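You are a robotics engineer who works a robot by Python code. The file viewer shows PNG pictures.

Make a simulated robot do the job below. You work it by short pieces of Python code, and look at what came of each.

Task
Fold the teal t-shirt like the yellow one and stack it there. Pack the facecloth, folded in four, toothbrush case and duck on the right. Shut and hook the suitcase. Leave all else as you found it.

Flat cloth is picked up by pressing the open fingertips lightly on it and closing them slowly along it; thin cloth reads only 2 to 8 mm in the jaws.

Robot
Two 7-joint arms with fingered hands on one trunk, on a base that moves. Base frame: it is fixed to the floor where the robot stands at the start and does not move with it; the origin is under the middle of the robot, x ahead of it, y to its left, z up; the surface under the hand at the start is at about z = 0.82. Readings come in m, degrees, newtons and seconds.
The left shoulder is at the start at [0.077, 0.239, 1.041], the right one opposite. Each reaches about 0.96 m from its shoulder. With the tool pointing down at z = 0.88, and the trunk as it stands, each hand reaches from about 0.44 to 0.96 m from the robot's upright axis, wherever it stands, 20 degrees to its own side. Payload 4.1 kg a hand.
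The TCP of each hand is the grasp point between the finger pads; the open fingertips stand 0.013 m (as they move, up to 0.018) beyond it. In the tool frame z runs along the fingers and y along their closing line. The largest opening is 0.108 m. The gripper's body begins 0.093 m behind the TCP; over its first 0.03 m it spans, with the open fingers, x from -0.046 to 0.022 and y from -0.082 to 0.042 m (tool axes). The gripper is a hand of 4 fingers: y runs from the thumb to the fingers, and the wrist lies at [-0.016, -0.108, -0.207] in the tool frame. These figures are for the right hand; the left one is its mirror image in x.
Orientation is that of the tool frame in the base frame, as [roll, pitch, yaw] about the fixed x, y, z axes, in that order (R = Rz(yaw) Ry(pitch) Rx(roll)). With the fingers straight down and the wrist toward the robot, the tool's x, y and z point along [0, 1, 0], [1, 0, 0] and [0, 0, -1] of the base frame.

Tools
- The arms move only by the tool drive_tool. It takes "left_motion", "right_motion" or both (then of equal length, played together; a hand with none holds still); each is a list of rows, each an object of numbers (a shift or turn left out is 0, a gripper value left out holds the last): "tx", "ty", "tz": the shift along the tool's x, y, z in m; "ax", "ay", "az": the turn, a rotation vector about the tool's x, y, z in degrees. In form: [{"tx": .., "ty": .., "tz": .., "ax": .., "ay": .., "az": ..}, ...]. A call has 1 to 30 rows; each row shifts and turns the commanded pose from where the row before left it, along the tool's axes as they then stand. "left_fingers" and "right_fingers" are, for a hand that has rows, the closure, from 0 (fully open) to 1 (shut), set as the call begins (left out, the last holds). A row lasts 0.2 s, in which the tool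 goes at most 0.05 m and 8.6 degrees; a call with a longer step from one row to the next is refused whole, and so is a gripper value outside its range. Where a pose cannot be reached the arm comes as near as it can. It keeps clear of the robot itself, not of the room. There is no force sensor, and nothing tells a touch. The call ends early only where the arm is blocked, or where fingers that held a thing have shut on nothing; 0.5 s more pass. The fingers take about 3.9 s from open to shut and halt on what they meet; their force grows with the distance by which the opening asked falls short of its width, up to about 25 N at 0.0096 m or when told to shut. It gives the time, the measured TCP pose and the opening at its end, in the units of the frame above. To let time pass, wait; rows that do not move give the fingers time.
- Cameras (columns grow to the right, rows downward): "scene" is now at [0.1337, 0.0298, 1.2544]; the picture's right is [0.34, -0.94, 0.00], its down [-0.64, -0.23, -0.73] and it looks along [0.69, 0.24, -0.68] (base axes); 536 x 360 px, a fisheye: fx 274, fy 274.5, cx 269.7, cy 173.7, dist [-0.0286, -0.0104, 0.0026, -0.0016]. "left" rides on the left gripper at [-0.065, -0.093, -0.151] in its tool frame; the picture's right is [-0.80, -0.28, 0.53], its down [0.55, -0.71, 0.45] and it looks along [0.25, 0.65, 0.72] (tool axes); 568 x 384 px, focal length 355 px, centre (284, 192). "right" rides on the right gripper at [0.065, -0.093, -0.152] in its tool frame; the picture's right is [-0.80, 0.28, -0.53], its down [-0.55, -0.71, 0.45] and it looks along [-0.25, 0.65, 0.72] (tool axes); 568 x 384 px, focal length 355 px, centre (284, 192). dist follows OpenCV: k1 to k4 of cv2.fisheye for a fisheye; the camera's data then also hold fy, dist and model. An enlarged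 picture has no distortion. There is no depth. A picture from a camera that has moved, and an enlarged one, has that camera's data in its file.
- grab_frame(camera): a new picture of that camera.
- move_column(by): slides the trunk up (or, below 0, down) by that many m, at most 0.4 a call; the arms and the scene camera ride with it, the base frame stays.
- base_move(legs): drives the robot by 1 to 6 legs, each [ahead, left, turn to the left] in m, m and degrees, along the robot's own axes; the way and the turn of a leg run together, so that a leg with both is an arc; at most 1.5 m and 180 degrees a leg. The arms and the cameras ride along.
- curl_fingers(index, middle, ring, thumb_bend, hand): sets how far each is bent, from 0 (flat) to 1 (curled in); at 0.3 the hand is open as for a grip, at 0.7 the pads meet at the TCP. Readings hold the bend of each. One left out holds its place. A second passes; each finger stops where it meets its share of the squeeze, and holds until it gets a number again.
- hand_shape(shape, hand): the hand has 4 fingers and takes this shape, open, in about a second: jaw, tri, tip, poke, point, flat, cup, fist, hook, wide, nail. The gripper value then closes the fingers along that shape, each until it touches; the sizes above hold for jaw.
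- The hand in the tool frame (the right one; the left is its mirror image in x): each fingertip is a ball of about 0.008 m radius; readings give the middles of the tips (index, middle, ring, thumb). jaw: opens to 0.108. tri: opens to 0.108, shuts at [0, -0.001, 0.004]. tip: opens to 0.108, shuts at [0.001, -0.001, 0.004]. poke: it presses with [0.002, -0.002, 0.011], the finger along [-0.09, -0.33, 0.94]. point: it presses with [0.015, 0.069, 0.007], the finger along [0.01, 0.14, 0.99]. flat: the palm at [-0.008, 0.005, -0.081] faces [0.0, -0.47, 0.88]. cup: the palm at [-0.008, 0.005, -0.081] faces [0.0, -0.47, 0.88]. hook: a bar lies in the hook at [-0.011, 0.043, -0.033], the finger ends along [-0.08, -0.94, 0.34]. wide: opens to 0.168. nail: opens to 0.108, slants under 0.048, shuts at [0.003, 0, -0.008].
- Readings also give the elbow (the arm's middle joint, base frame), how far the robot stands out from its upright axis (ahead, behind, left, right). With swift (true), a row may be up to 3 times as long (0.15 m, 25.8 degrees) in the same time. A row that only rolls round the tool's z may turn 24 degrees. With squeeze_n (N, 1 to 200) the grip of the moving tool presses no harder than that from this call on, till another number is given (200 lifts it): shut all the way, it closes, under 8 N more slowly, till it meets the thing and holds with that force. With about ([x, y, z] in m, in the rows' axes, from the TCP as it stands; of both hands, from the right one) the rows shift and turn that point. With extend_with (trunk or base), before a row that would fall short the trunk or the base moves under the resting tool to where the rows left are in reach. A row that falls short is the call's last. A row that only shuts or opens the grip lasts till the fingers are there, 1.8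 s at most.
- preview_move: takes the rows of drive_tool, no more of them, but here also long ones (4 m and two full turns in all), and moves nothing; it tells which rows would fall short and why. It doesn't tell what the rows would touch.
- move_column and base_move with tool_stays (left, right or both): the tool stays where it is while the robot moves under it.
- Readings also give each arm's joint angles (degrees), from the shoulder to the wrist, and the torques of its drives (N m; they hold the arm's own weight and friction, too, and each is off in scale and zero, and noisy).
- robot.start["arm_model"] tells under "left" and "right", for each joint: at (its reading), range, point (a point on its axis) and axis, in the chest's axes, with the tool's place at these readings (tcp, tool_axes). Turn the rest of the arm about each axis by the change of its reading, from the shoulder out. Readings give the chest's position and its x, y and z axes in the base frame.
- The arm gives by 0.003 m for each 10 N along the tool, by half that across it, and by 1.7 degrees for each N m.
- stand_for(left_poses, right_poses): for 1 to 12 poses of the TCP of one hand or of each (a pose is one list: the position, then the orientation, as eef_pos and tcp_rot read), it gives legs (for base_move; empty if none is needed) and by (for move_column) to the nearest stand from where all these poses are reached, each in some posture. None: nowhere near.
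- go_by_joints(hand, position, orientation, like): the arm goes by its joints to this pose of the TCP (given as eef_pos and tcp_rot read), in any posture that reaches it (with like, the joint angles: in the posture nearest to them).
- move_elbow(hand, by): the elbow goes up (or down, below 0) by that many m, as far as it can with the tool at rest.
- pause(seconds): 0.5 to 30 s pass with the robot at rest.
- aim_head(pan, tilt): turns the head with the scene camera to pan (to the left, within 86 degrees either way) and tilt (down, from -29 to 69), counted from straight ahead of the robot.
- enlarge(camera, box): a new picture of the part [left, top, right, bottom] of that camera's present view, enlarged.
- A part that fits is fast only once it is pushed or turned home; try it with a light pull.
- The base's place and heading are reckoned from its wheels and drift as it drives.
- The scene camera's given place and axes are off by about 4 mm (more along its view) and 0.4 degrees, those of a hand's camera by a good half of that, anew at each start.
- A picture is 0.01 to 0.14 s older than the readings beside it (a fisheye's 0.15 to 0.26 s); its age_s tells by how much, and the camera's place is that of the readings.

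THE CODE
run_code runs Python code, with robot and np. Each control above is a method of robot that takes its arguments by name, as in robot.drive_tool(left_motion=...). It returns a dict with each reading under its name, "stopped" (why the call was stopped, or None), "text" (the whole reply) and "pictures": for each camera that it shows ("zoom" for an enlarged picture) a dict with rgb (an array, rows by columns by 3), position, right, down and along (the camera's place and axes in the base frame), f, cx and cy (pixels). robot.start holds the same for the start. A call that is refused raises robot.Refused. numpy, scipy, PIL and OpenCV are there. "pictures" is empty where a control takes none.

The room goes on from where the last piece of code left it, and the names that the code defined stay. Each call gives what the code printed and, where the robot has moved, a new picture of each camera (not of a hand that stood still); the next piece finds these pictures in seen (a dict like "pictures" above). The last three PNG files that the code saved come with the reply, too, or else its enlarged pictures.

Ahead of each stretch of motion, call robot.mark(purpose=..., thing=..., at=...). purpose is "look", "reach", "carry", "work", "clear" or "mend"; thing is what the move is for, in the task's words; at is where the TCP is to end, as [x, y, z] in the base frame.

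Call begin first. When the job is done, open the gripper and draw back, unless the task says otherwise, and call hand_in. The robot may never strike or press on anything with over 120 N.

Request:
begin()

```text
The code runs in /workdir/runs/start0.
t: 0.0
left_eef_pos: [0.5042, 0.4482, 0.9865]
left_tcp_rot: [180.0, 0.1, 90.0]
left_gripper_width: 0.1077
left_shape: jaw
left_bend: [0.3, 0.3, 0.3, 0.3]
left_fingertips: [[-0.0086, 0.0608, 0.004], [0.0106, 0.0622, 0.0038], [0.0278, 0.0614, 0.0], [0.0075, -0.0617, 0.0018]]
left_joint angles: [17.7, 78.6, 16.1, 131.2, 77.0, -95.2, 41.8]
left_joint torques: [7.33, 18.73, 6.08, -0.92, -0.98, 0.63, -0.01]
left_elbow: [0.159, 0.611, 0.99]
right_eef_pos: [0.6701, -0.0721, 0.9452]
right_tcp_rot: [-179.9, 0.1, 90.0]
right_gripper_width: 0.108
right_shape: jaw
right_bend: [0.3, 0.3, 0.3, 0.3]
right_fingertips: [[0.0088, 0.0601, 0.0049], [-0.0101, 0.0617, 0.0035], [-0.0274, 0.0628, 0.0003], [-0.0068, -0.0607, 0.0021]]
right_joint angles: [89.5, 48.4, -63.6, 92.4, -114.0, 83.6, -117.5]
right_joint torques: [22.05, 7.07, 12.07, -1.03, 0.02, -0.24, 0.08]
right_elbow: [0.434, -0.396, 1.123]
trunk travel left (down, up): [-0.546, 0.394]
robot x, y, heading: [0.0004, -0.0016, 0.0]
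stands out: [0.75, 0.29, 0.69, 0.47]
chest position: [0.0039, 0.0014, 1.0395]
chest axes: [[1.0, 0.0, -0.0038], [0.0, 1.0, -0.0013], [0.0038, 0.0013, 1.0]]
head pan, tilt: [19.6, 42.9]
at 0 s; pictures: scene, right, left
```

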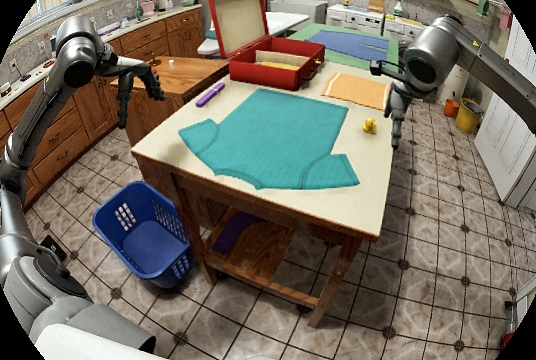

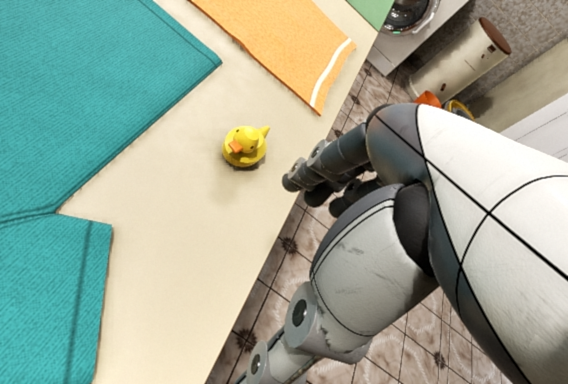

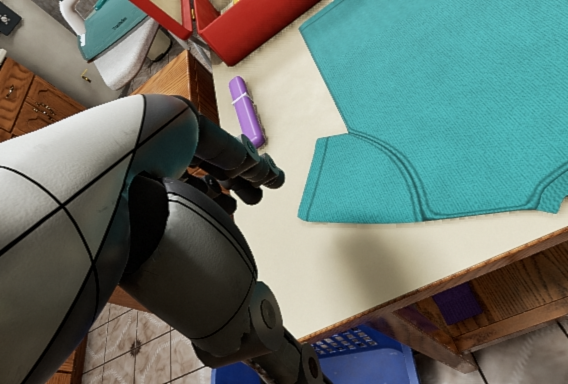

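```python
from PIL import Image
import json
print(robot.start.keys())
print({k:{kk:vv for kk,vv in v.items() if kk!='rgb'} for k,v in robot.start['pictures'].items()})
print(robot.start['arm_model'])
a=robot.enlarge(camera='scene',box=[190,0,350,110])
Image.fromarray(a['pictures']['zoom']['rgb']).save('a.png')
print({k:v for k,v in a['pictures']['zoom'].items() if k!='rgb'}, a['pictures']['zoom']['rgb'].shape)
b=robot.enlarge(camera='scene',box=[120,20,420,240])
Image.fromarray(b['pictures']['zoom']['rgb']).save('b.png')
print({k:v for k,v in b['pictures']['zoom'].items() if k!='rgb'}, b['pictures']['zoom']['rgb'].shape)
```

```text
dict_keys(['stopped', 'text', 't', 'left_eef_pos', 'left_tcp_rot', 'left_gripper_width', 'left_shape', 'left_bend', 'left_fingertips', 'left_joint angles', 'left_joint torques', 'left_elbow', 'right_eef_pos', 'right_tcp_rot', 'right_gripper_width', 'right_shape', 'right_bend', 'right_fingertips', 'right_joint angles', 'right_joint torques', 'right_elbow', 'trunk travel left (down, up)', 'robot x, y, heading', 'stands out', 'chest position', 'chest axes', 'head pan, tilt', 'pictures', 'arm_model'])
{'scene': {'position': array([0.1337, 0.0298, 1.2544]), 'right': array([ 0.3352, -0.9421,  0.    ]), 'down': array([-0.6445, -0.2293, -0.7294]), 'along': array([ 0.6872,  0.2445, -0.6841]), 'f': 274.0, 'cx': 269.7, 'cy': 173.7, 'fy': 274.5, 'dist': array([-0.0286, -0.0104,  0.0026, -0.0016]), 'model': 'fisheye', 'age_s': 0.22}, 'right': {'position': array([ 0.5772, -0.0077,  1.0974]), 'right': array([ 0.2853, -0.7974,  0.5318]), 'down': array([-0.7062, -0.55  , -0.4459]), 'along': array([ 0.6479, -0.2483, -0.72  ]), 'f': 355.0, 'cx': 284.0, 'cy': 192.0, 'age_s': 0.109}, 'left': {'position': array([0.4106, 0.3843, 1.1375]), 'right': array([-0.2824,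 -0.7988, -0.5311]), 'down': array([-0.7063,  0.5477, -0.4484]), 'along': array([ 0.6491,  0.2485, -0.719 ]), 'f': 355.0, 'cx': 284.0, 'cy': 192.0, 'age_s': 0.109}}
{'left': {'at': [17.65, 78.56, 16.15, 131.25, 77.04, -95.22, 41.75], 'range': [[-66.0, 170.0], [-23.0, 147.0], [-147.0, 147.0], [2.0, 144.0], [-164.0, 164.0], [-115.0, 115.0], [-172.0, 172.0]], 'point': [[0.0661, 0.1643, 0.0008], [0.0727, 0.2375, 0.0019], [0.0894, 0.3494, -0.0182], [0.155, 0.6095, -0.048], [0.2324, 0.5619, 0.0145], [0.3869, 0.4617, 0.1584], [0.4204, 0.4617, 0.1147]], 'axis': [[0.0011, -0.9549, -0.2968], [0.9518, -0.09, 0.2932], [-0.146, -0.9737, 0.175], [0.5238, -0.2261, -0.8213], [-0.5348, 0.6632, -0.5236], [-0.5287, -0.746, -0.4049], [-0.6078, -0.0003, 0.7941]], 'slides': [False, False, False, False, False, False, False], 'tcp': [0.4967, 0.4455, -0.0477], 'tool_axes': [[-0.0002, 1.0, 0.0003], [1.0, 0.0002, 0.0075], [0.0075, 0.0003, -1.0]]}, 'right': {'at': [89.52, 48.43, -63.61, 92.38, -113.95, 83.65, -117.48], 'range': [[-66.0, 170.0], [-23.0, 147.0], [-147.0, 147.0], [2.0, 144.0], [-164.0, 164.0], [-115.0, 115.0], [-172.0, 172.0]], 'point': [[0.0661, -0.1671, 0.0003], [0.0878, -0.2343, 0.0209], [0.1859, -0.2915, 0.038], [0.4296, -0.3977, 0.0842], [0.5028, -0.3191, 0.1093], [0.5537, -0.0911, 0.1172], [0.587, -0.0911, 0.0735]], 'axis': [[-0.0011, -0.9557, 0.2942], [-0.0048, -0.2942, -0.9557], [0.8544, -0.4978, 0.149], [-0.2267, -0.0991, 0.9689], [0.4317, 0.8816, 0.1911], [-0.7059, 0.462, -0.5369], [0.6059, 0.0013, -0.7955]], 'slides': [False, False, False, False, False, False, False], 'tcp': [0.6629, -0.0746, -0.0891], 'tool_axes': [[-0.0003, 1.0, 0.0014], [1.0, 0.0003, 0.0051], [0.0051, 0.0014, -1.0]]}}
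{'position': array([0.1337, 0.0298, 1.2544]), 'right': array([ 0.3352, -0.9421,  0.    ]), 'down': array([-0.6445, -0.2293, -0.7294]), 'along': array([ 0.6872,  0.2445, -0.6841]), 'f': 746.4, 'cx': 266.7, 'cy': 646.7, 'age_s': 0.22} (536, 536, 3)
{'position': array([0.1337, 0.0298, 1.2544]), 'right': array([ 0.3352, -0.9421,  0.    ]), 'down': array([-0.6445, -0.2293, -0.7294]), 'along': array([ 0.6872,  0.2445, -0.6841]), 'f': 371.7, 'cx': 267.1, 'cy': 353.0, 'age_s': 0.22} (536, 536, 3)
at 0 s; pictures: a.png, b.png
```

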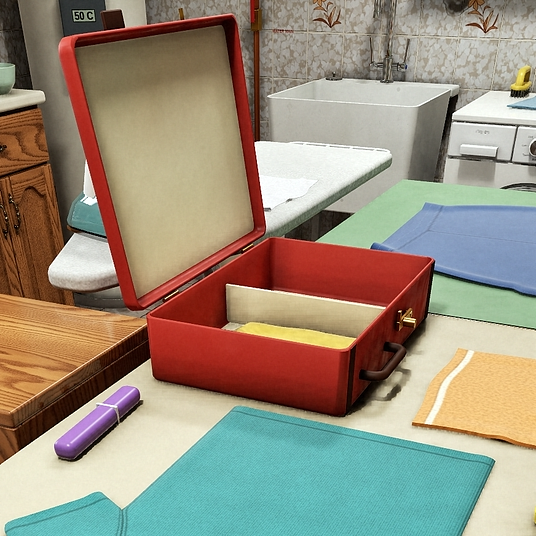

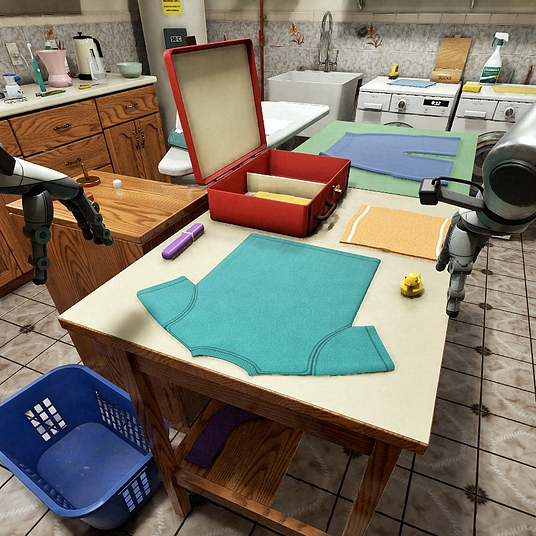

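```python
import cv2
from scipy.spatial.transform import Rotation as Rot
def proj(c,P):
    P=np.asarray(P,float); d=P-c['position']
    x=d@c['right']; y=d@c['down']; z=d@c['along']
    if c.get('model')=='fisheye':
        r=np.hypot(x,y); th=np.arctan2(r,z); k=c['dist']
        td=th*(1+k[0]*th**2+k[1]*th**4+k[2]*th**6+k[3]*th**8)
        s=td/np.maximum(r,1e-9)
        return np.stack([c['cx']+c['f']*x*s,c['cy']+c['fy']*y*s],-1)
    z=np.where(z>1e-3,z,1e-3)
    return np.stack([c['cx']+c['f']*x/z,c['cy']+c['f']*y/z],-1)
def ray(c,u,v):
    if c.get('model')=='fisheye':
        x=(u-c['cx'])/c['f']; y=(v-c['cy'])/c['fy']; td=np.hypot(x,y); th=td; k=c['dist']
        for _ in range(30): th=td/(1+k[0]*th**2+k[1]*th**4+k[2]*th**6+k[3]*th**8)
        s=np.sin(th)/max(td,1e-9)
        d=x*s*c['right']+y*s*c['down']+np.cos(th)*c['along']
    else:
        d=(u-c['cx'])/c['f']*c['right']+(v-c['cy'])/c['f']*c['down']+c['along']
    return d/np.linalg.norm(d)
def onz(c,u,v,z):
    d=ray(c,u,v); return c['position']+d*(z-c['position'][2])/d[2]
def tri(*obs):
    A=np.zeros((3,3));b=np.zeros(3)
    for c,u,v in obs:
        d=ray(c,u,v);M=np.eye(3)-np.outer(d,d);A+=M;b+=M@c['position']
    p=np.linalg.solve(A,b)
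    return p.round(4),[round(float(np.linalg.norm(np.cross(p-c['position'],ray(c,u,v)))),4) for c,u,v in obs]
def ortho(c,z,x0,x1,y0,y1,res=0.001,grid=0.05,name=None):
    # up = +x, left = +y
    xs=np.arange(x1,x0,-res); ys=np.arange(y1,y0,-res)
    X,Y=np.meshgrid(xs,ys,indexing='ij'); P=np.stack([X,Y,np.full_like(X,z)],-1)
    uv=proj(c,P).astype(np.float32)
    im=cv2.remap(np.ascontiguousarray(c['rgb']),uv[...,0],uv[...,1],cv2.INTER_CUBIC)
    if grid:
        ov=im.copy()
        for x in np.arange(np.ceil(x0/grid)*grid,x1,grid):
            r=int(round((x1-x)/res)); cv2.line(ov,(0,r),(im.shape[1],r),(0,0,0),1)
        for y in np.arange(np.ceil(y0/grid)*grid,y1,grid):
            r=int(round((y1-y)/res)); cv2.line(ov,(r,0),(r,im.shape[0]),(0,0,0),1)
        im=cv2.addWeighted(im,0.75,ov,0.25,0)
        for x in np.arange(np.ceil(x0/grid)*grid,x1,grid):
            r=int(round((x1-x)/res)); cv2.putText(im,'%.2f'%x,(0,r),0,0.4,(255,0,0),1)
        for y in np.arange(np.ceil(y0/grid)*grid,y1,grid):
            r=int(round((y1-y)/res)); cv2.putText(im,'%.2f'%y,(r-12,12),0,0.35,(255,0,0),1)
    if name: Image.fromarray(im).save(name)
    return im
def zoom(cam,box,name=None):
    p=robot.enlarge(camera=cam,box=box)['pictures']['zoom']
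    if name: Image.fromarray(p['rgb']).save(name)
    return p
S0=robot.start['pictures']; A=a['pictures']['zoom']; B=b['pictures']['zoom']
ortho(B,0.82,0.35,1.45,-0.25,0.65,res=0.0012,name='o1.png')
ortho(S0['left'],0.82,0.35,1.1,-0.2,0.6,res=0.0012,name='o2.png')
ortho(S0['right'],0.82,0.35,1.1,-0.2,0.6,res=0.0012,name='o3.png')
```

```text
at 0 s; pictures: o1.png, o2.png, o3.png
```

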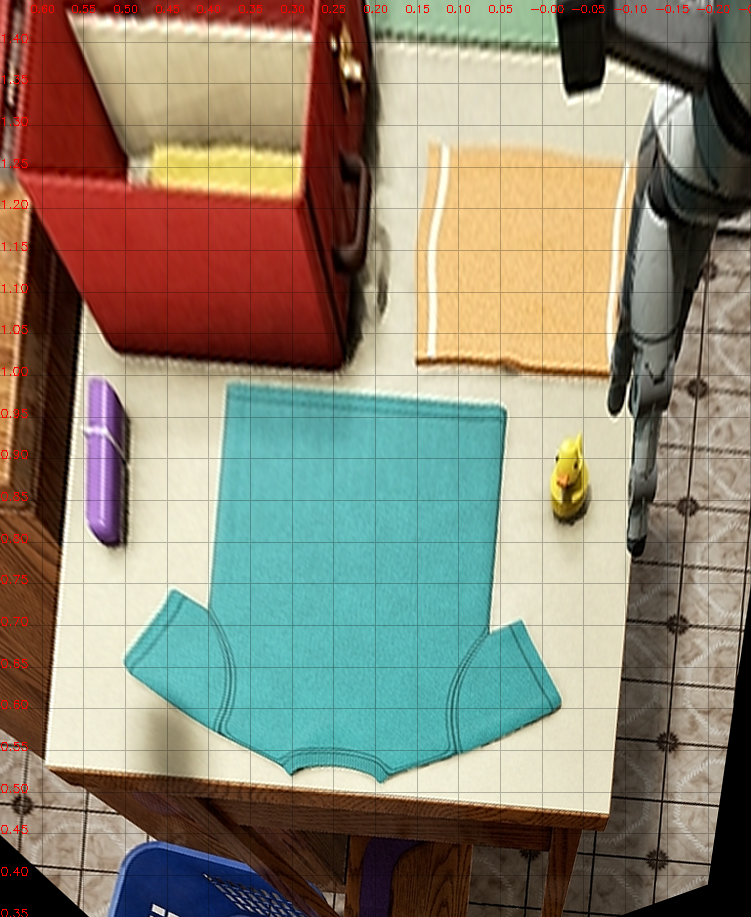

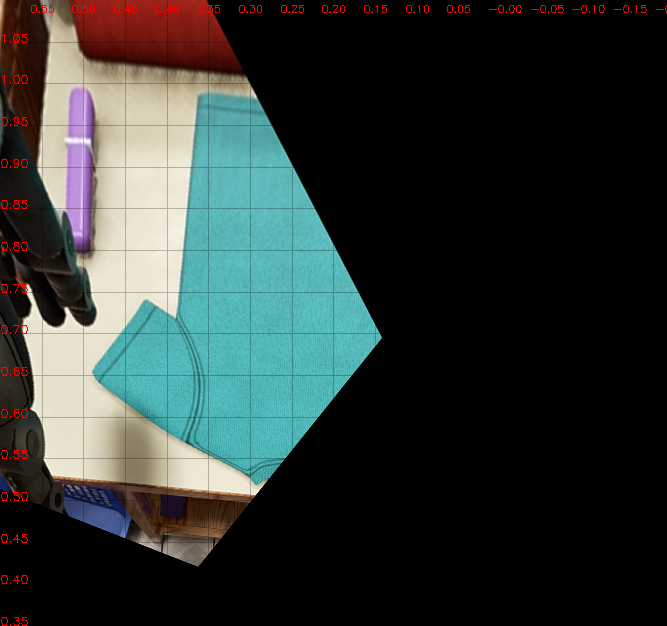

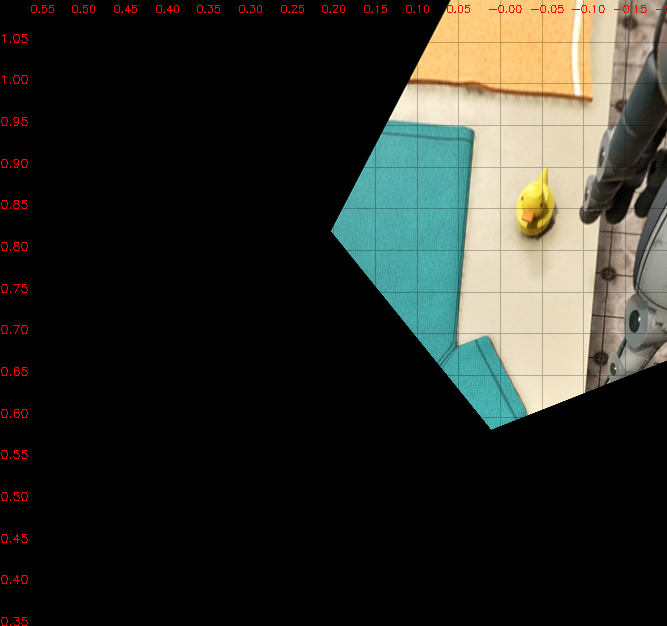

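```python
Z1=zoom('scene',[245,40,305,100],'a.png')
Z2=zoom('scene',[285,35,345,95],'b.png')
Z3=zoom('scene',[200,0,290,70],'c.png')
```

```text
at 0 s; pictures: a.png, b.png, c.png
```

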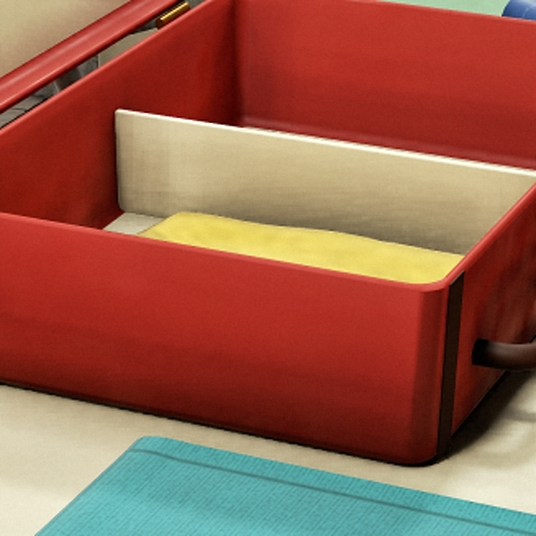

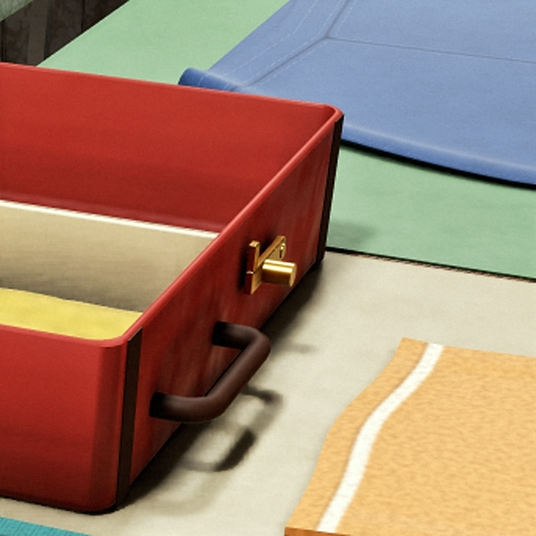

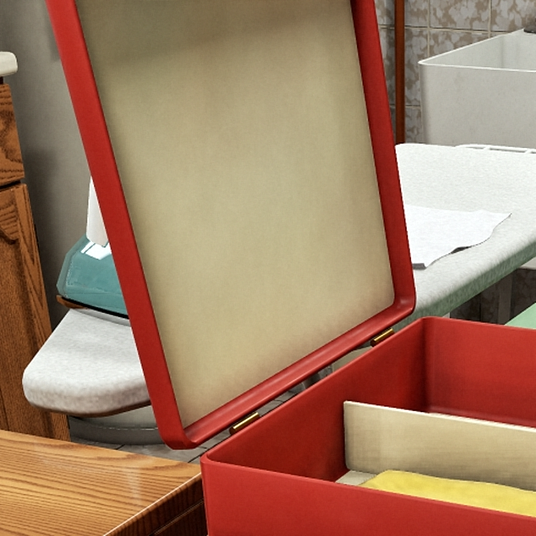

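```python
sc=S0['scene']
for z in (0.0,0.25,0.35,0.45):
    print(z,[onz(sc,u,v,z).round(2).tolist() for u,v in [(93,218),(140,181),(190,245),(152,280),(120,262)]])
print('basket bottom',[onz(sc,u,v,0.01).round(2).tolist() for u,v in [(125,235),(150,222),(180,250),(150,275),(175,288)]])
print('legs',[onz(sc,u,v,0.0).round(2).tolist() for u,v in [(213,283),(312,326)]])
print('table corners',[onz(B,u,v,0.82).round(3).tolist() for u,v in [(59,318),(428,444)]])
ortho(sc,0.0,-0.2,2.2,-1.4,1.2,res=0.003,grid=0.2,name='o1.png')
```

```text
0.0 [[0.59, 1.44, 0.0], [1.01, 1.32, 0.0], [0.71, 0.7, -0.0], [0.43, 0.78, 0.0], [0.43, 1.03, 0.0]]
0.25 [[0.5, 1.16, 0.25], [0.84, 1.06, 0.25], [0.6, 0.57, 0.25], [0.37, 0.63, 0.25], [0.37, 0.83, 0.25]]
0.35 [[0.46, 1.05, 0.35], [0.77, 0.96, 0.35], [0.55, 0.51, 0.35], [0.35, 0.57, 0.35], [0.35, 0.75, 0.35]]
0.45 [[0.43, 0.94, 0.45], [0.7, 0.86, 0.45], [0.5, 0.46, 0.45], [0.32, 0.51, 0.45], [0.32, 0.67, 0.45]]
basket bottom [[0.59, 1.11, 0.01], [0.74, 1.01, 0.01], [0.65, 0.73, 0.01], [0.45, 0.81, 0.01], [0.44, 0.64, 0.01]]
legs [[0.55, 0.48, -0.0], [0.5, -0.04, 0.0]]
table corners [[0.529, 0.59, 0.82], [0.473, -0.081, 0.82]]
at 0 s; pictures: o1.png
```

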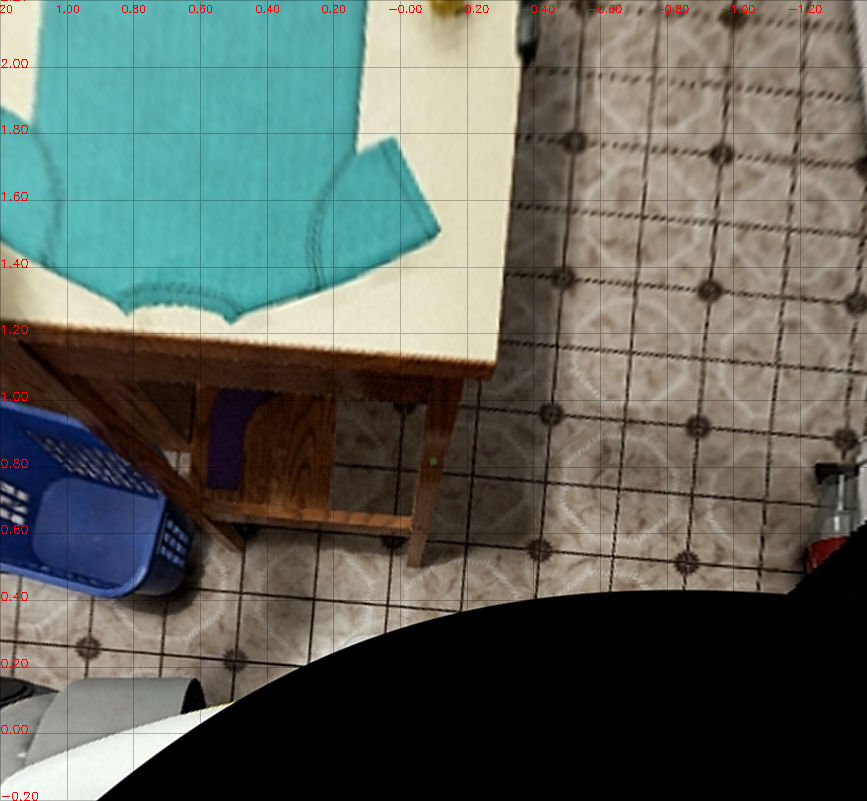

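```python
robot.mark(purpose='look',thing='yellow t-shirt',at=[0.67,-0.07,1.32])
r=robot.move_column(by=0.38)
print(r['text'])
S1={c:robot.grab_frame(camera=c)['pictures'][c] for c in ('scene','left','right')}
for c in S1: print(c,proj(S1[c],[1.12,0.37,0.85]))
u,v=proj(S1['scene'],[1.12,0.37,0.85])
Z1=zoom('scene',[int(u-35),int(v-35),int(u+35),int(v+35)],'a.png')
u,v=proj(S1['left'],[1.12,0.37,0.85])
Z2=zoom('left',[int(u-60),int(v-60),int(u+60),int(v+60)],'b.png')
```

```text
t: 5.1
left_eef_pos: [0.5046, 0.4483, 1.3657]
left_tcp_rot: [-179.9, 0.2, 90.0]
left_gripper_width: 0.1077
left_shape: jaw
left_bend: [0.3, 0.3, 0.3, 0.3]
left_fingertips: [[-0.0086, 0.0608, 0.004], [0.0106, 0.0622, 0.0038], [0.0278, 0.0614, 0.0], [0.0075, -0.0617, 0.0018]]
left_joint angles: [17.5, 78.5, 16.4, 131.4, 77.1, -95.4, 41.8]
left_joint torques: [7.63, 19.31, 6.11, -1.0, -0.96, 0.55, 0.02]
left_elbow: [0.158, 0.611, 1.369]
right_eef_pos: [0.6708, -0.0715, 1.3243]
right_tcp_rot: [-179.8, 0.1, 90.0]
right_gripper_width: 0.108
right_shape: jaw
right_bend: [0.3, 0.3, 0.3, 0.3]
right_fingertips: [[0.0088, 0.0601, 0.0049], [-0.0101, 0.0617, 0.0035], [-0.0274, 0.0628, 0.0003], [-0.0068, -0.0607, 0.0021]]
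right_joint angles: [89.6, 48.4, -63.7, 92.5, -113.9, 83.7, -117.4]
right_joint torques: [22.92, 6.91, 11.16, -1.25, 0.14, -0.26, -0.01]
right_elbow: [0.434, -0.396, 1.503]
trunk travel left (down, up): [-0.926, 0.014]
robot x, y, heading: [0.0004, -0.0016, 0.0]
stands out: [0.75, 0.29, 0.69, 0.47]
chest position: [0.0056, 0.0019, 1.4191]
chest axes: [[1.0, 0.0, -0.0039], [0.0, 1.0, -0.0013], [0.0039, 0.0013, 1.0]]
head pan, tilt: [19.6, 42.9]
scene [271.82298764 144.02246594]
left [346.40759512 112.13723052]
right [44.03634229 35.35434965]
at 5 s; pictures: scene, right, left, a.png, b.png
```

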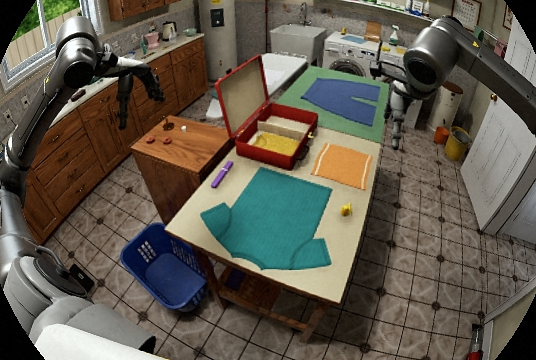

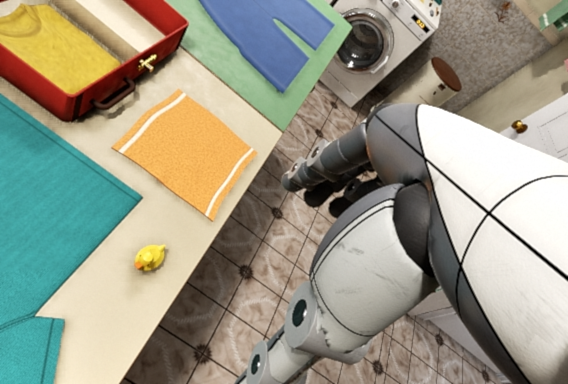

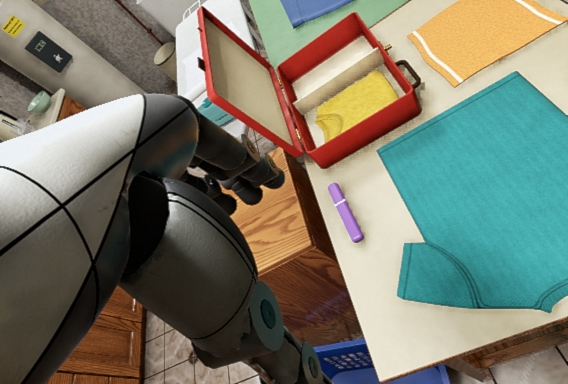

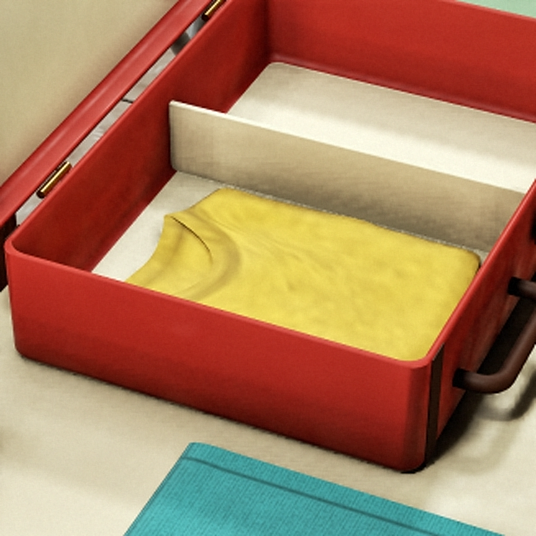

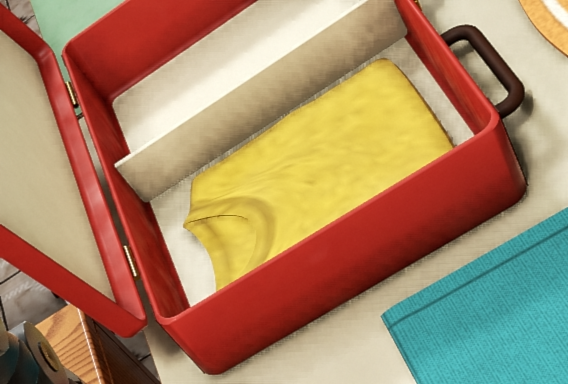

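```python
ortho(Z2,0.84,0.98,1.42,0.17,0.6,res=0.0006,grid=0.02,name='o1.png')
ortho(Z1,0.84,0.98,1.42,0.17,0.6,res=0.0006,grid=0.02,name='o2.png')
Z3=zoom('right',[0,0,150,110],'c.png')
```

```text
at 5 s; pictures: o1.png, o2.png, c.png
```

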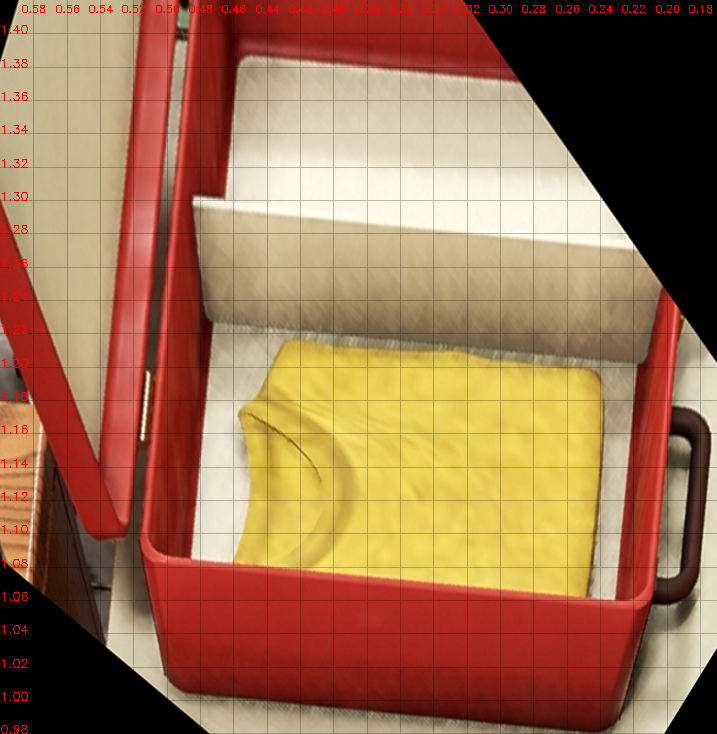

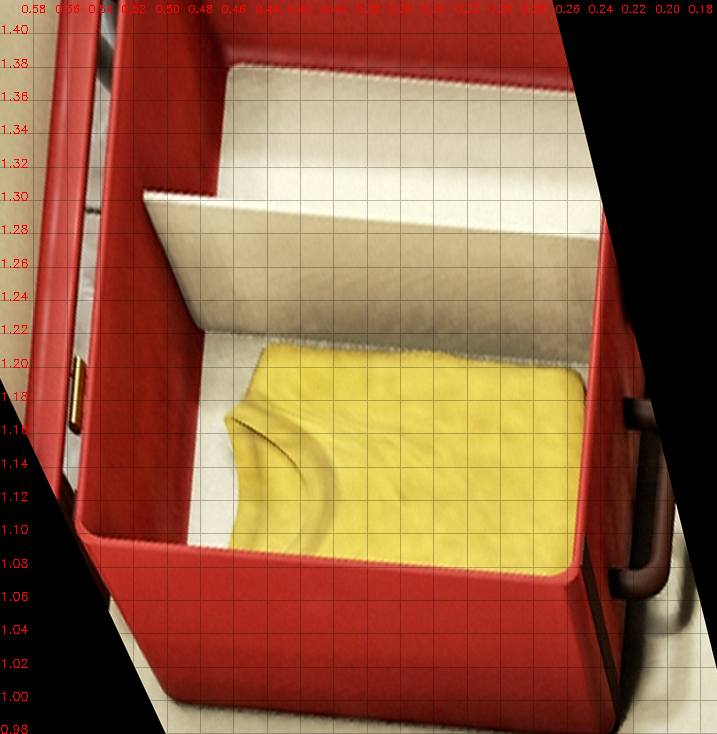

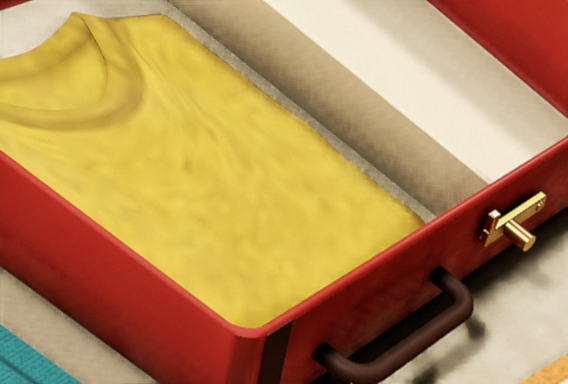

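```python
Z4=zoom('scene',[190,130,380,290])
Z5=zoom('left',[330,50,568,330])
Z6=zoom('right',[0,60,290,384])
ortho(Z4,0.82,0.45,1.35,-0.17,0.63,res=0.001,name='o1.png')
ortho(Z5,0.82,0.45,1.35,-0.17,0.63,res=0.001,name='o2.png')
ortho(Z6,0.82,0.45,1.35,-0.17,0.63,res=0.001,name='o3.png')
```

```text
at 5 s; pictures: o1.png, o2.png, o3.png
```

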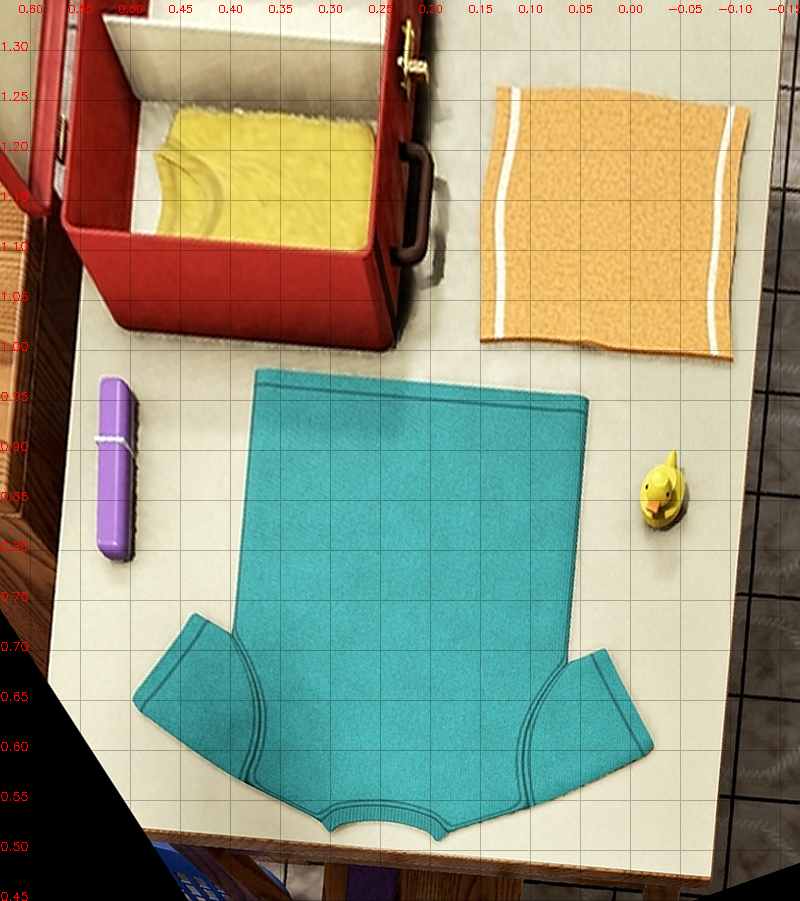

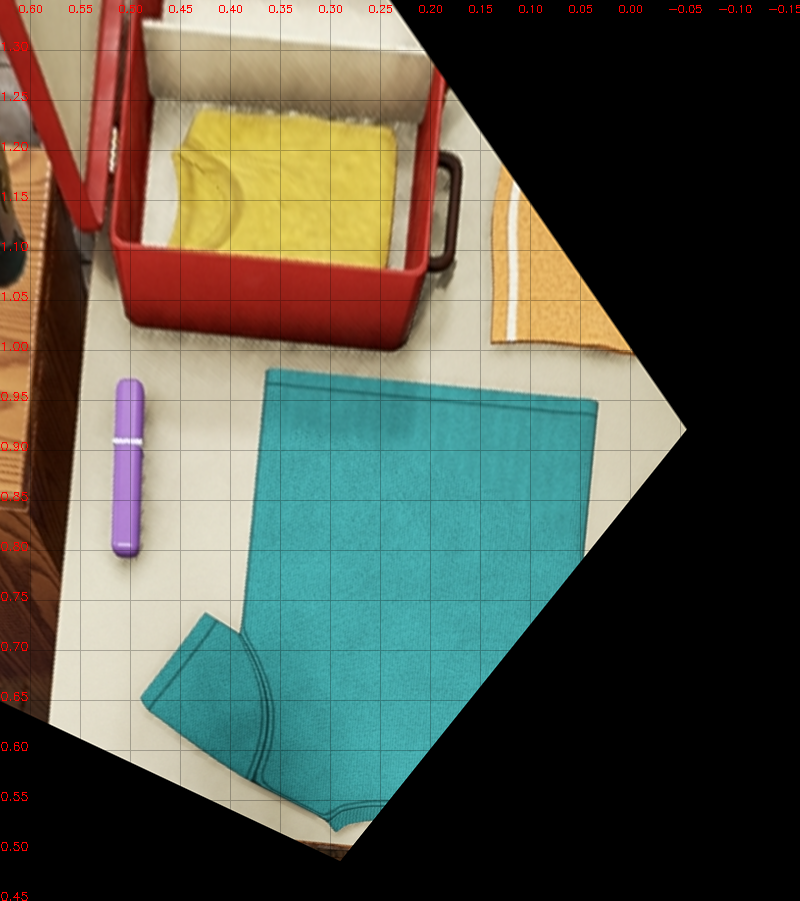

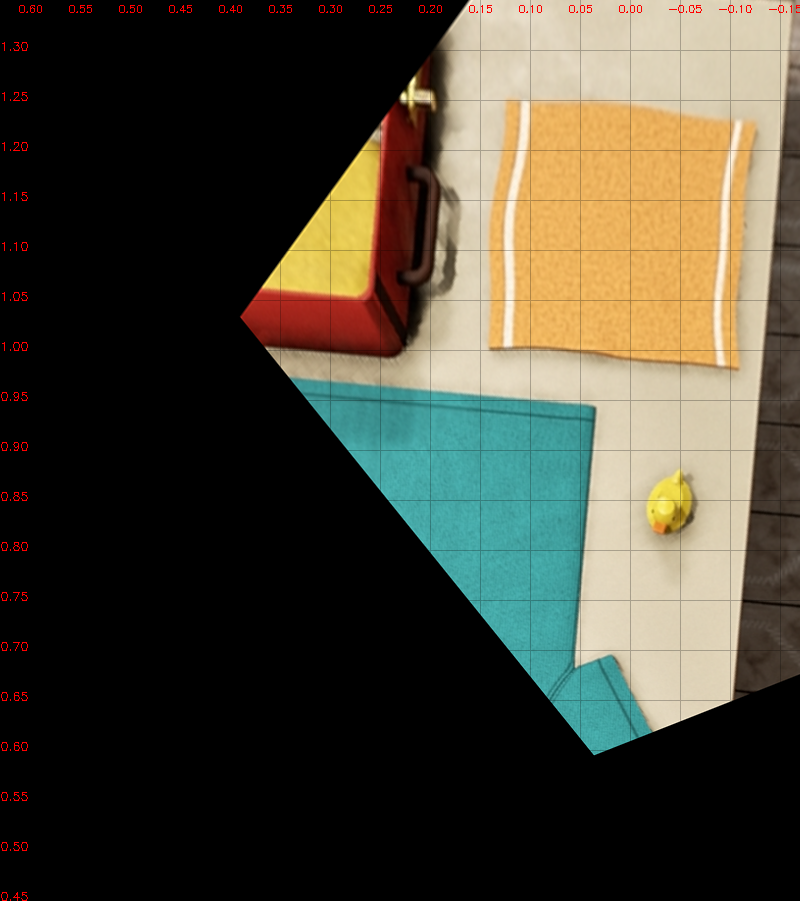

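```python
robot.mark(purpose='look',thing='floor on the way to the suitcase front',at=[0.67,-0.07,1.32])
r=robot.aim_head(pan=-40,tilt=66)
print(r['head pan, tilt'], r['pictures'].keys())
S2=robot.grab_frame(camera='scene')['pictures']['scene']
ortho(S2,0.0,-0.7,1.8,-1.6,0.9,res=0.003,grid=0.2,name='o1.png')
```

```text
[-39.9, 65.9] dict_keys([])
at 7 s; pictures: scene, o1.png
```

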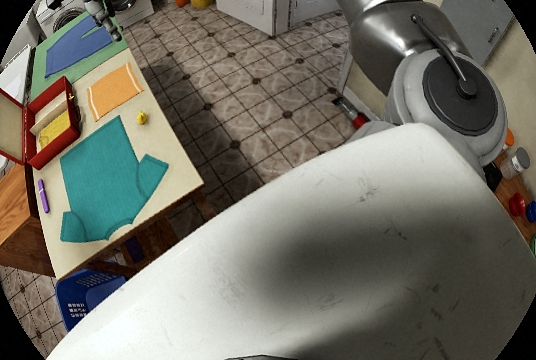

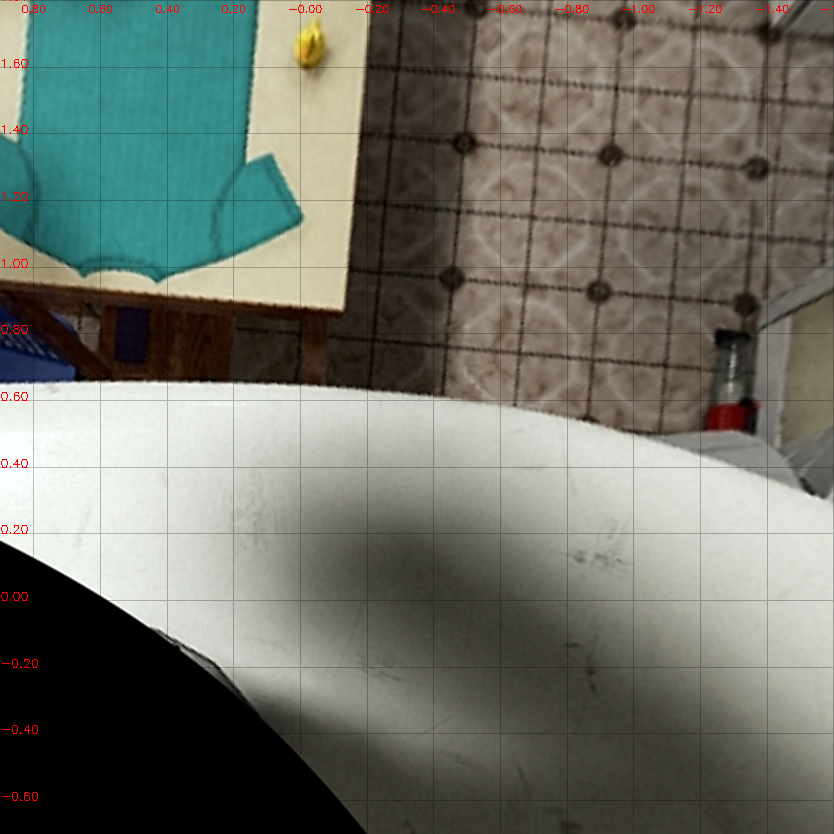

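```python
for z in (0.4,0.75,0.9):
    print(z,[onz(S2,u,v,z).round(2).tolist() for u,v in [(497,195),(530,245),(515,165),(470,60),(500,30)]])
Zs=zoom('scene',[400,0,536,280],'a.png')
AM=robot.start['arm_model']
def fk(side,q):
    m=AM[side]; R=np.eye(3); t=np.zeros(3); pts=[]
    for i in range(7):
        p=np.array(m['point'][i]); a=np.array(m['axis'][i]); a=a/np.linalg.norm(a)
        pts.append(R@p+t)
        Ri=Rot.from_rotvec(a*np.radians(q[i]-m['at'][i])).as_matrix()
        t=t+R@(p-Ri@p); R=R@Ri
    T=np.array(m['tool_axes']).T
    return R@np.array(m['tcp'])+t, R@T, np.array(pts)
for s in ('left','right'):
    p,R,pts=fk(s,AM[s]['at']); print(np.linalg.norm(np.diff(pts,axis=0),axis=1).round(3), (R.T@(pts[-2:]-p).T).T.round(3))
print(robot.stand_for(left_poses=[[0.64,0.47,0.83,180,0,175],[0.60,0.0,0.83,180,0,175]],right_poses=[[0.95,0.35,0.83,180,0,175],[0.93,0.05,0.83,180,0,175]]))
```

```text
0.4 [[-0.53, -1.4, 0.4], [-1.03, -1.4, 0.4], [-0.58, -1.81, 0.4], [0.21, -2.49, 0.4], [0.15, -4.14, 0.4]]
0.75 [[-0.35, -1.0, 0.75], [-0.7, -1.01, 0.75], [-0.39, -1.29, 0.75], [0.18, -1.78, 0.75], [0.13, -2.95, 0.75]]
0.9 [[-0.27, -0.83, 0.9], [-0.56, -0.84, 0.9], [-0.3, -1.07, 0.9], [0.17, -1.47, 0.9], [0.13, -2.44, 0.9]]
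[0.074 0.115 0.27  0.11  0.234 0.055] [[ 0.016 -0.108 -0.207]
 [ 0.016 -0.075 -0.163]]
[0.074 0.115 0.27  0.11  0.234 0.055] [[-0.016 -0.108 -0.207]
 [-0.016 -0.075 -0.163]]
{'stopped': None, 'text': 'legs: [[0.825, -0.225, 0.0], [0.0, 0.0, 60.0]]\nby: -0.1', 'legs': [[0.825, -0.225, 0.0], [0.0, 0.0, 60.0]], 'by': -0.1, 'pictures': {}}
at 7 s; pictures: scene, a.png
```

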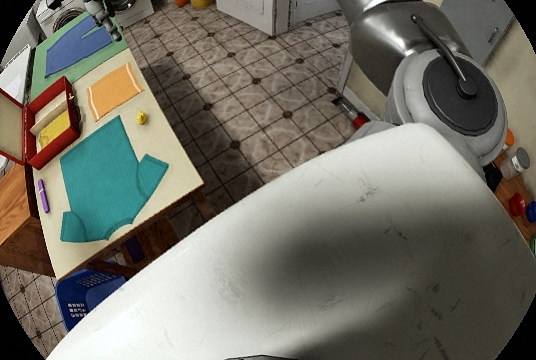

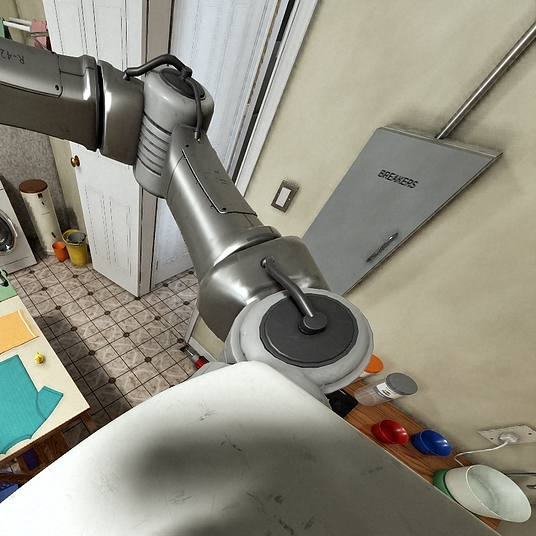

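```python
from scipy.optimize import least_squares
def Rdown(yaw,tilt=0,roll=0):
    # yaw: direction of tool y in the world (deg); tilt>0: fingers point forward (toward tool y); roll about horizontal tool y
    R0=np.array([[0,1,0],[1,0,0],[0,0,-1.]]).T
    return Rot.from_euler('z',yaw,degrees=True).as_matrix()@Rot.from_euler('x',roll,degrees=True).as_matrix()@Rot.from_euler('y',-tilt,degrees=True).as_matrix()@R0
def ik(side,p,R,q0=None,n=6,margin=3):
    m=AM[side]; rg=np.array(m['range']); lo=rg[:,0]+margin; hi=rg[:,1]-margin
    best=None; rng=np.random.default_rng(0)
    for k in range(n):
        qs=np.clip(np.array(q0 if q0 is not None else m['at'],float),lo+.1,hi-.1) if k==0 else rng.uniform(lo,hi)
        def f(q):
            pp,RR,_=fk(side,q)
            return np.r_[pp-p,0.2*Rot.from_matrix(RR@R.T).as_rotvec(),2e-6*(q-qs)]
        s=least_squares(f,qs,bounds=(lo,hi),max_nfev=60)
        e=np.linalg.norm(s.fun[:6])
        if best is None or e<best[0]: best=(e,s.x)
        if e<1e-3: break
    return best
for zc in (0.98,1.04,1.12,1.2):
    out=[]
    for fx in (0.40,0.44,0.48,0.88,0.90,0.92,0.94):
        e,q=ik('left',np.array([fx,0.16,0.835-zc]),Rdown(0),n=3)
        out.append((fx,round(e,3)))
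    print(zc,out)
```

```text
0.98 [(0.4, np.float64(0.046)), (0.44, np.float64(0.042)), (0.48, np.float64(0.041)), (0.88, np.float64(0.0)), (0.9, np.float64(0.0)), (0.92, np.float64(0.0)), (0.94, np.float64(0.013))]
1.04 [(0.4, np.float64(0.055)), (0.44, np.float64(0.05)), (0.48, np.float64(0.038)), (0.88, np.float64(0.0)), (0.9, np.float64(0.0)), (0.92, np.float64(0.0)), (0.94, np.float64(0.013))]
1.12 [(0.4, np.float64(0.023)), (0.44, np.float64(0.003)), (0.48, np.float64(0.007)), (0.88, np.float64(0.0)), (0.9, np.float64(0.0)), (0.92, np.float64(0.003)), (0.94, np.float64(0.018))]
1.2 [(0.4, np.float64(0.0)), (0.44, np.float64(0.0)), (0.48, np.float64(0.0)), (0.88, np.float64(0.0)), (0.9, np.float64(0.0)), (0.92, np.float64(0.015)), (0.94, np.float64(0.03))]
at 7 s; pictures: none, as the robot has not moved
```

```python
robot.mark(purpose='reach',thing='teal t-shirt',at=[0.85,0.22,1.32])
robot.aim_head(pan=0,tilt=45)
r=robot.base_move(legs=[[0,-0.39,40]])
print(r['stopped'],r['t'],r['robot x, y, heading'],r['stands out'])
```

```text
None 11.3 [0.1281, -0.3629, 41.2] [0.75, 0.29, 0.69, 0.47]
at 11 s; pictures: scene, right, left
```

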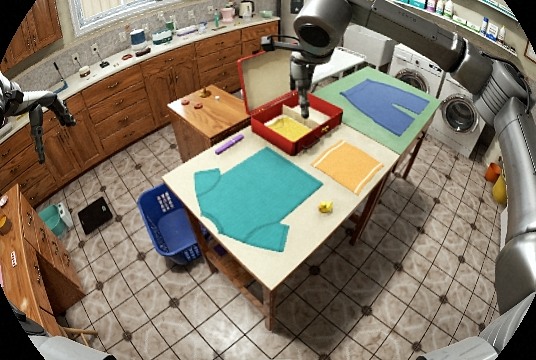

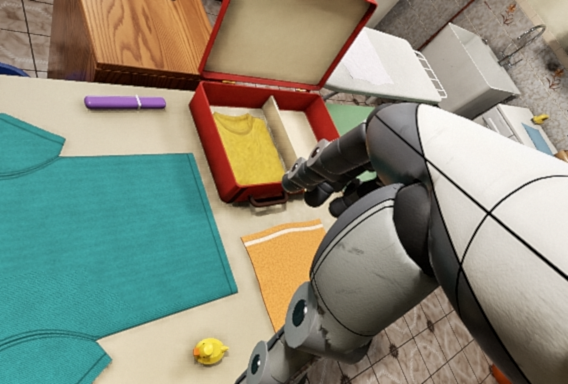

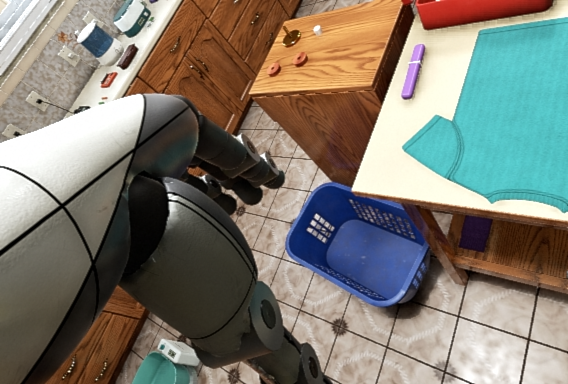

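```python
Zy=zoom('right',[185,80,325,220],'a.png')
def twist_leg(cur,tgt):
    th=np.radians(tgt[2]-cur[2]); c,s=np.cos(np.radians(cur[2])),np.sin(np.radians(cur[2]))
    d=np.array([[c,s],[-s,c]])@(np.array(tgt[:2])-np.array(cur[:2]))
    if abs(th)>1e-4:
        V=np.array([[np.sin(th),-(1-np.cos(th))],[1-np.cos(th),np.sin(th)]])/th
        d=np.linalg.solve(V,d)
    return [float(d[0]),float(d[1]),float(np.degrees(th))]
cur=r['robot x, y, heading']; mid=[0.50,-0.555,85]; tgt=[0.718,-0.485,85]
legs=[twist_leg(cur,mid),twist_leg(mid,tgt)]; print(legs)
r=robot.base_move(legs=legs)
print(r['text'])
```

```text
[[-0.003129483995628477, -0.4289407096404841, 43.8], [0.08873358078541171, -0.21106954219166443, 0.0]]
t: 15.9
left_eef_pos: [0.309, 0.0563, 1.367]
left_tcp_rot: [-179.9, 0.1, 175.4]
left_gripper_width: 0.1077
left_shape: jaw
left_bend: [0.3, 0.3, 0.3, 0.3]
left_fingertips: [[-0.0086, 0.0608, 0.004], [0.0106, 0.0622, 0.0038], [0.0278, 0.0614, 0.0], [0.0075, -0.0617, 0.0018]]
left_joint angles: [17.4, 78.5, 16.6, 131.4, 77.2, -95.4, 41.8]
left_joint torques: [7.17, 18.35, 6.07, -1.16, -0.98, 0.56, -0.03]
left_elbow: [0.118, -0.276, 1.369]
right_eef_pos: [0.8404, 0.1806, 1.3251]
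right_tcp_rot: [-179.8, 0.0, 175.4]
right_gripper_width: 0.108
right_shape: jaw
right_bend: [0.3, 0.3, 0.3, 0.3]
right_fingertips: [[0.0088, 0.0601, 0.0049], [-0.0101, 0.0617, 0.0035], [-0.0274, 0.0628, 0.0003], [-0.0068, -0.0607, 0.0021]]
right_joint angles: [89.7, 48.4, -63.7, 92.5, -113.8, 83.8, -117.3]
right_joint torques: [22.91, 6.47, 11.12, -0.58, 0.03, -0.27, 0.13]
right_elbow: [1.144, -0.081, 1.503]
trunk travel left (down, up): [-0.926, 0.014]
robot x, y, heading: [0.7129, -0.4814, 85.2]
stands out: [0.75, 0.29, 0.69, 0.47]
chest position: [0.7147, -0.4763, 1.4192]
chest axes: [[0.0797, 0.9968, -0.0042], [-0.9968, 0.0797, 0.0], [0.0003, 0.0041, 1.0]]
head pan, tilt: [0.0, 45.0]
at 16 s; pictures: scene, right, left, a.png
```

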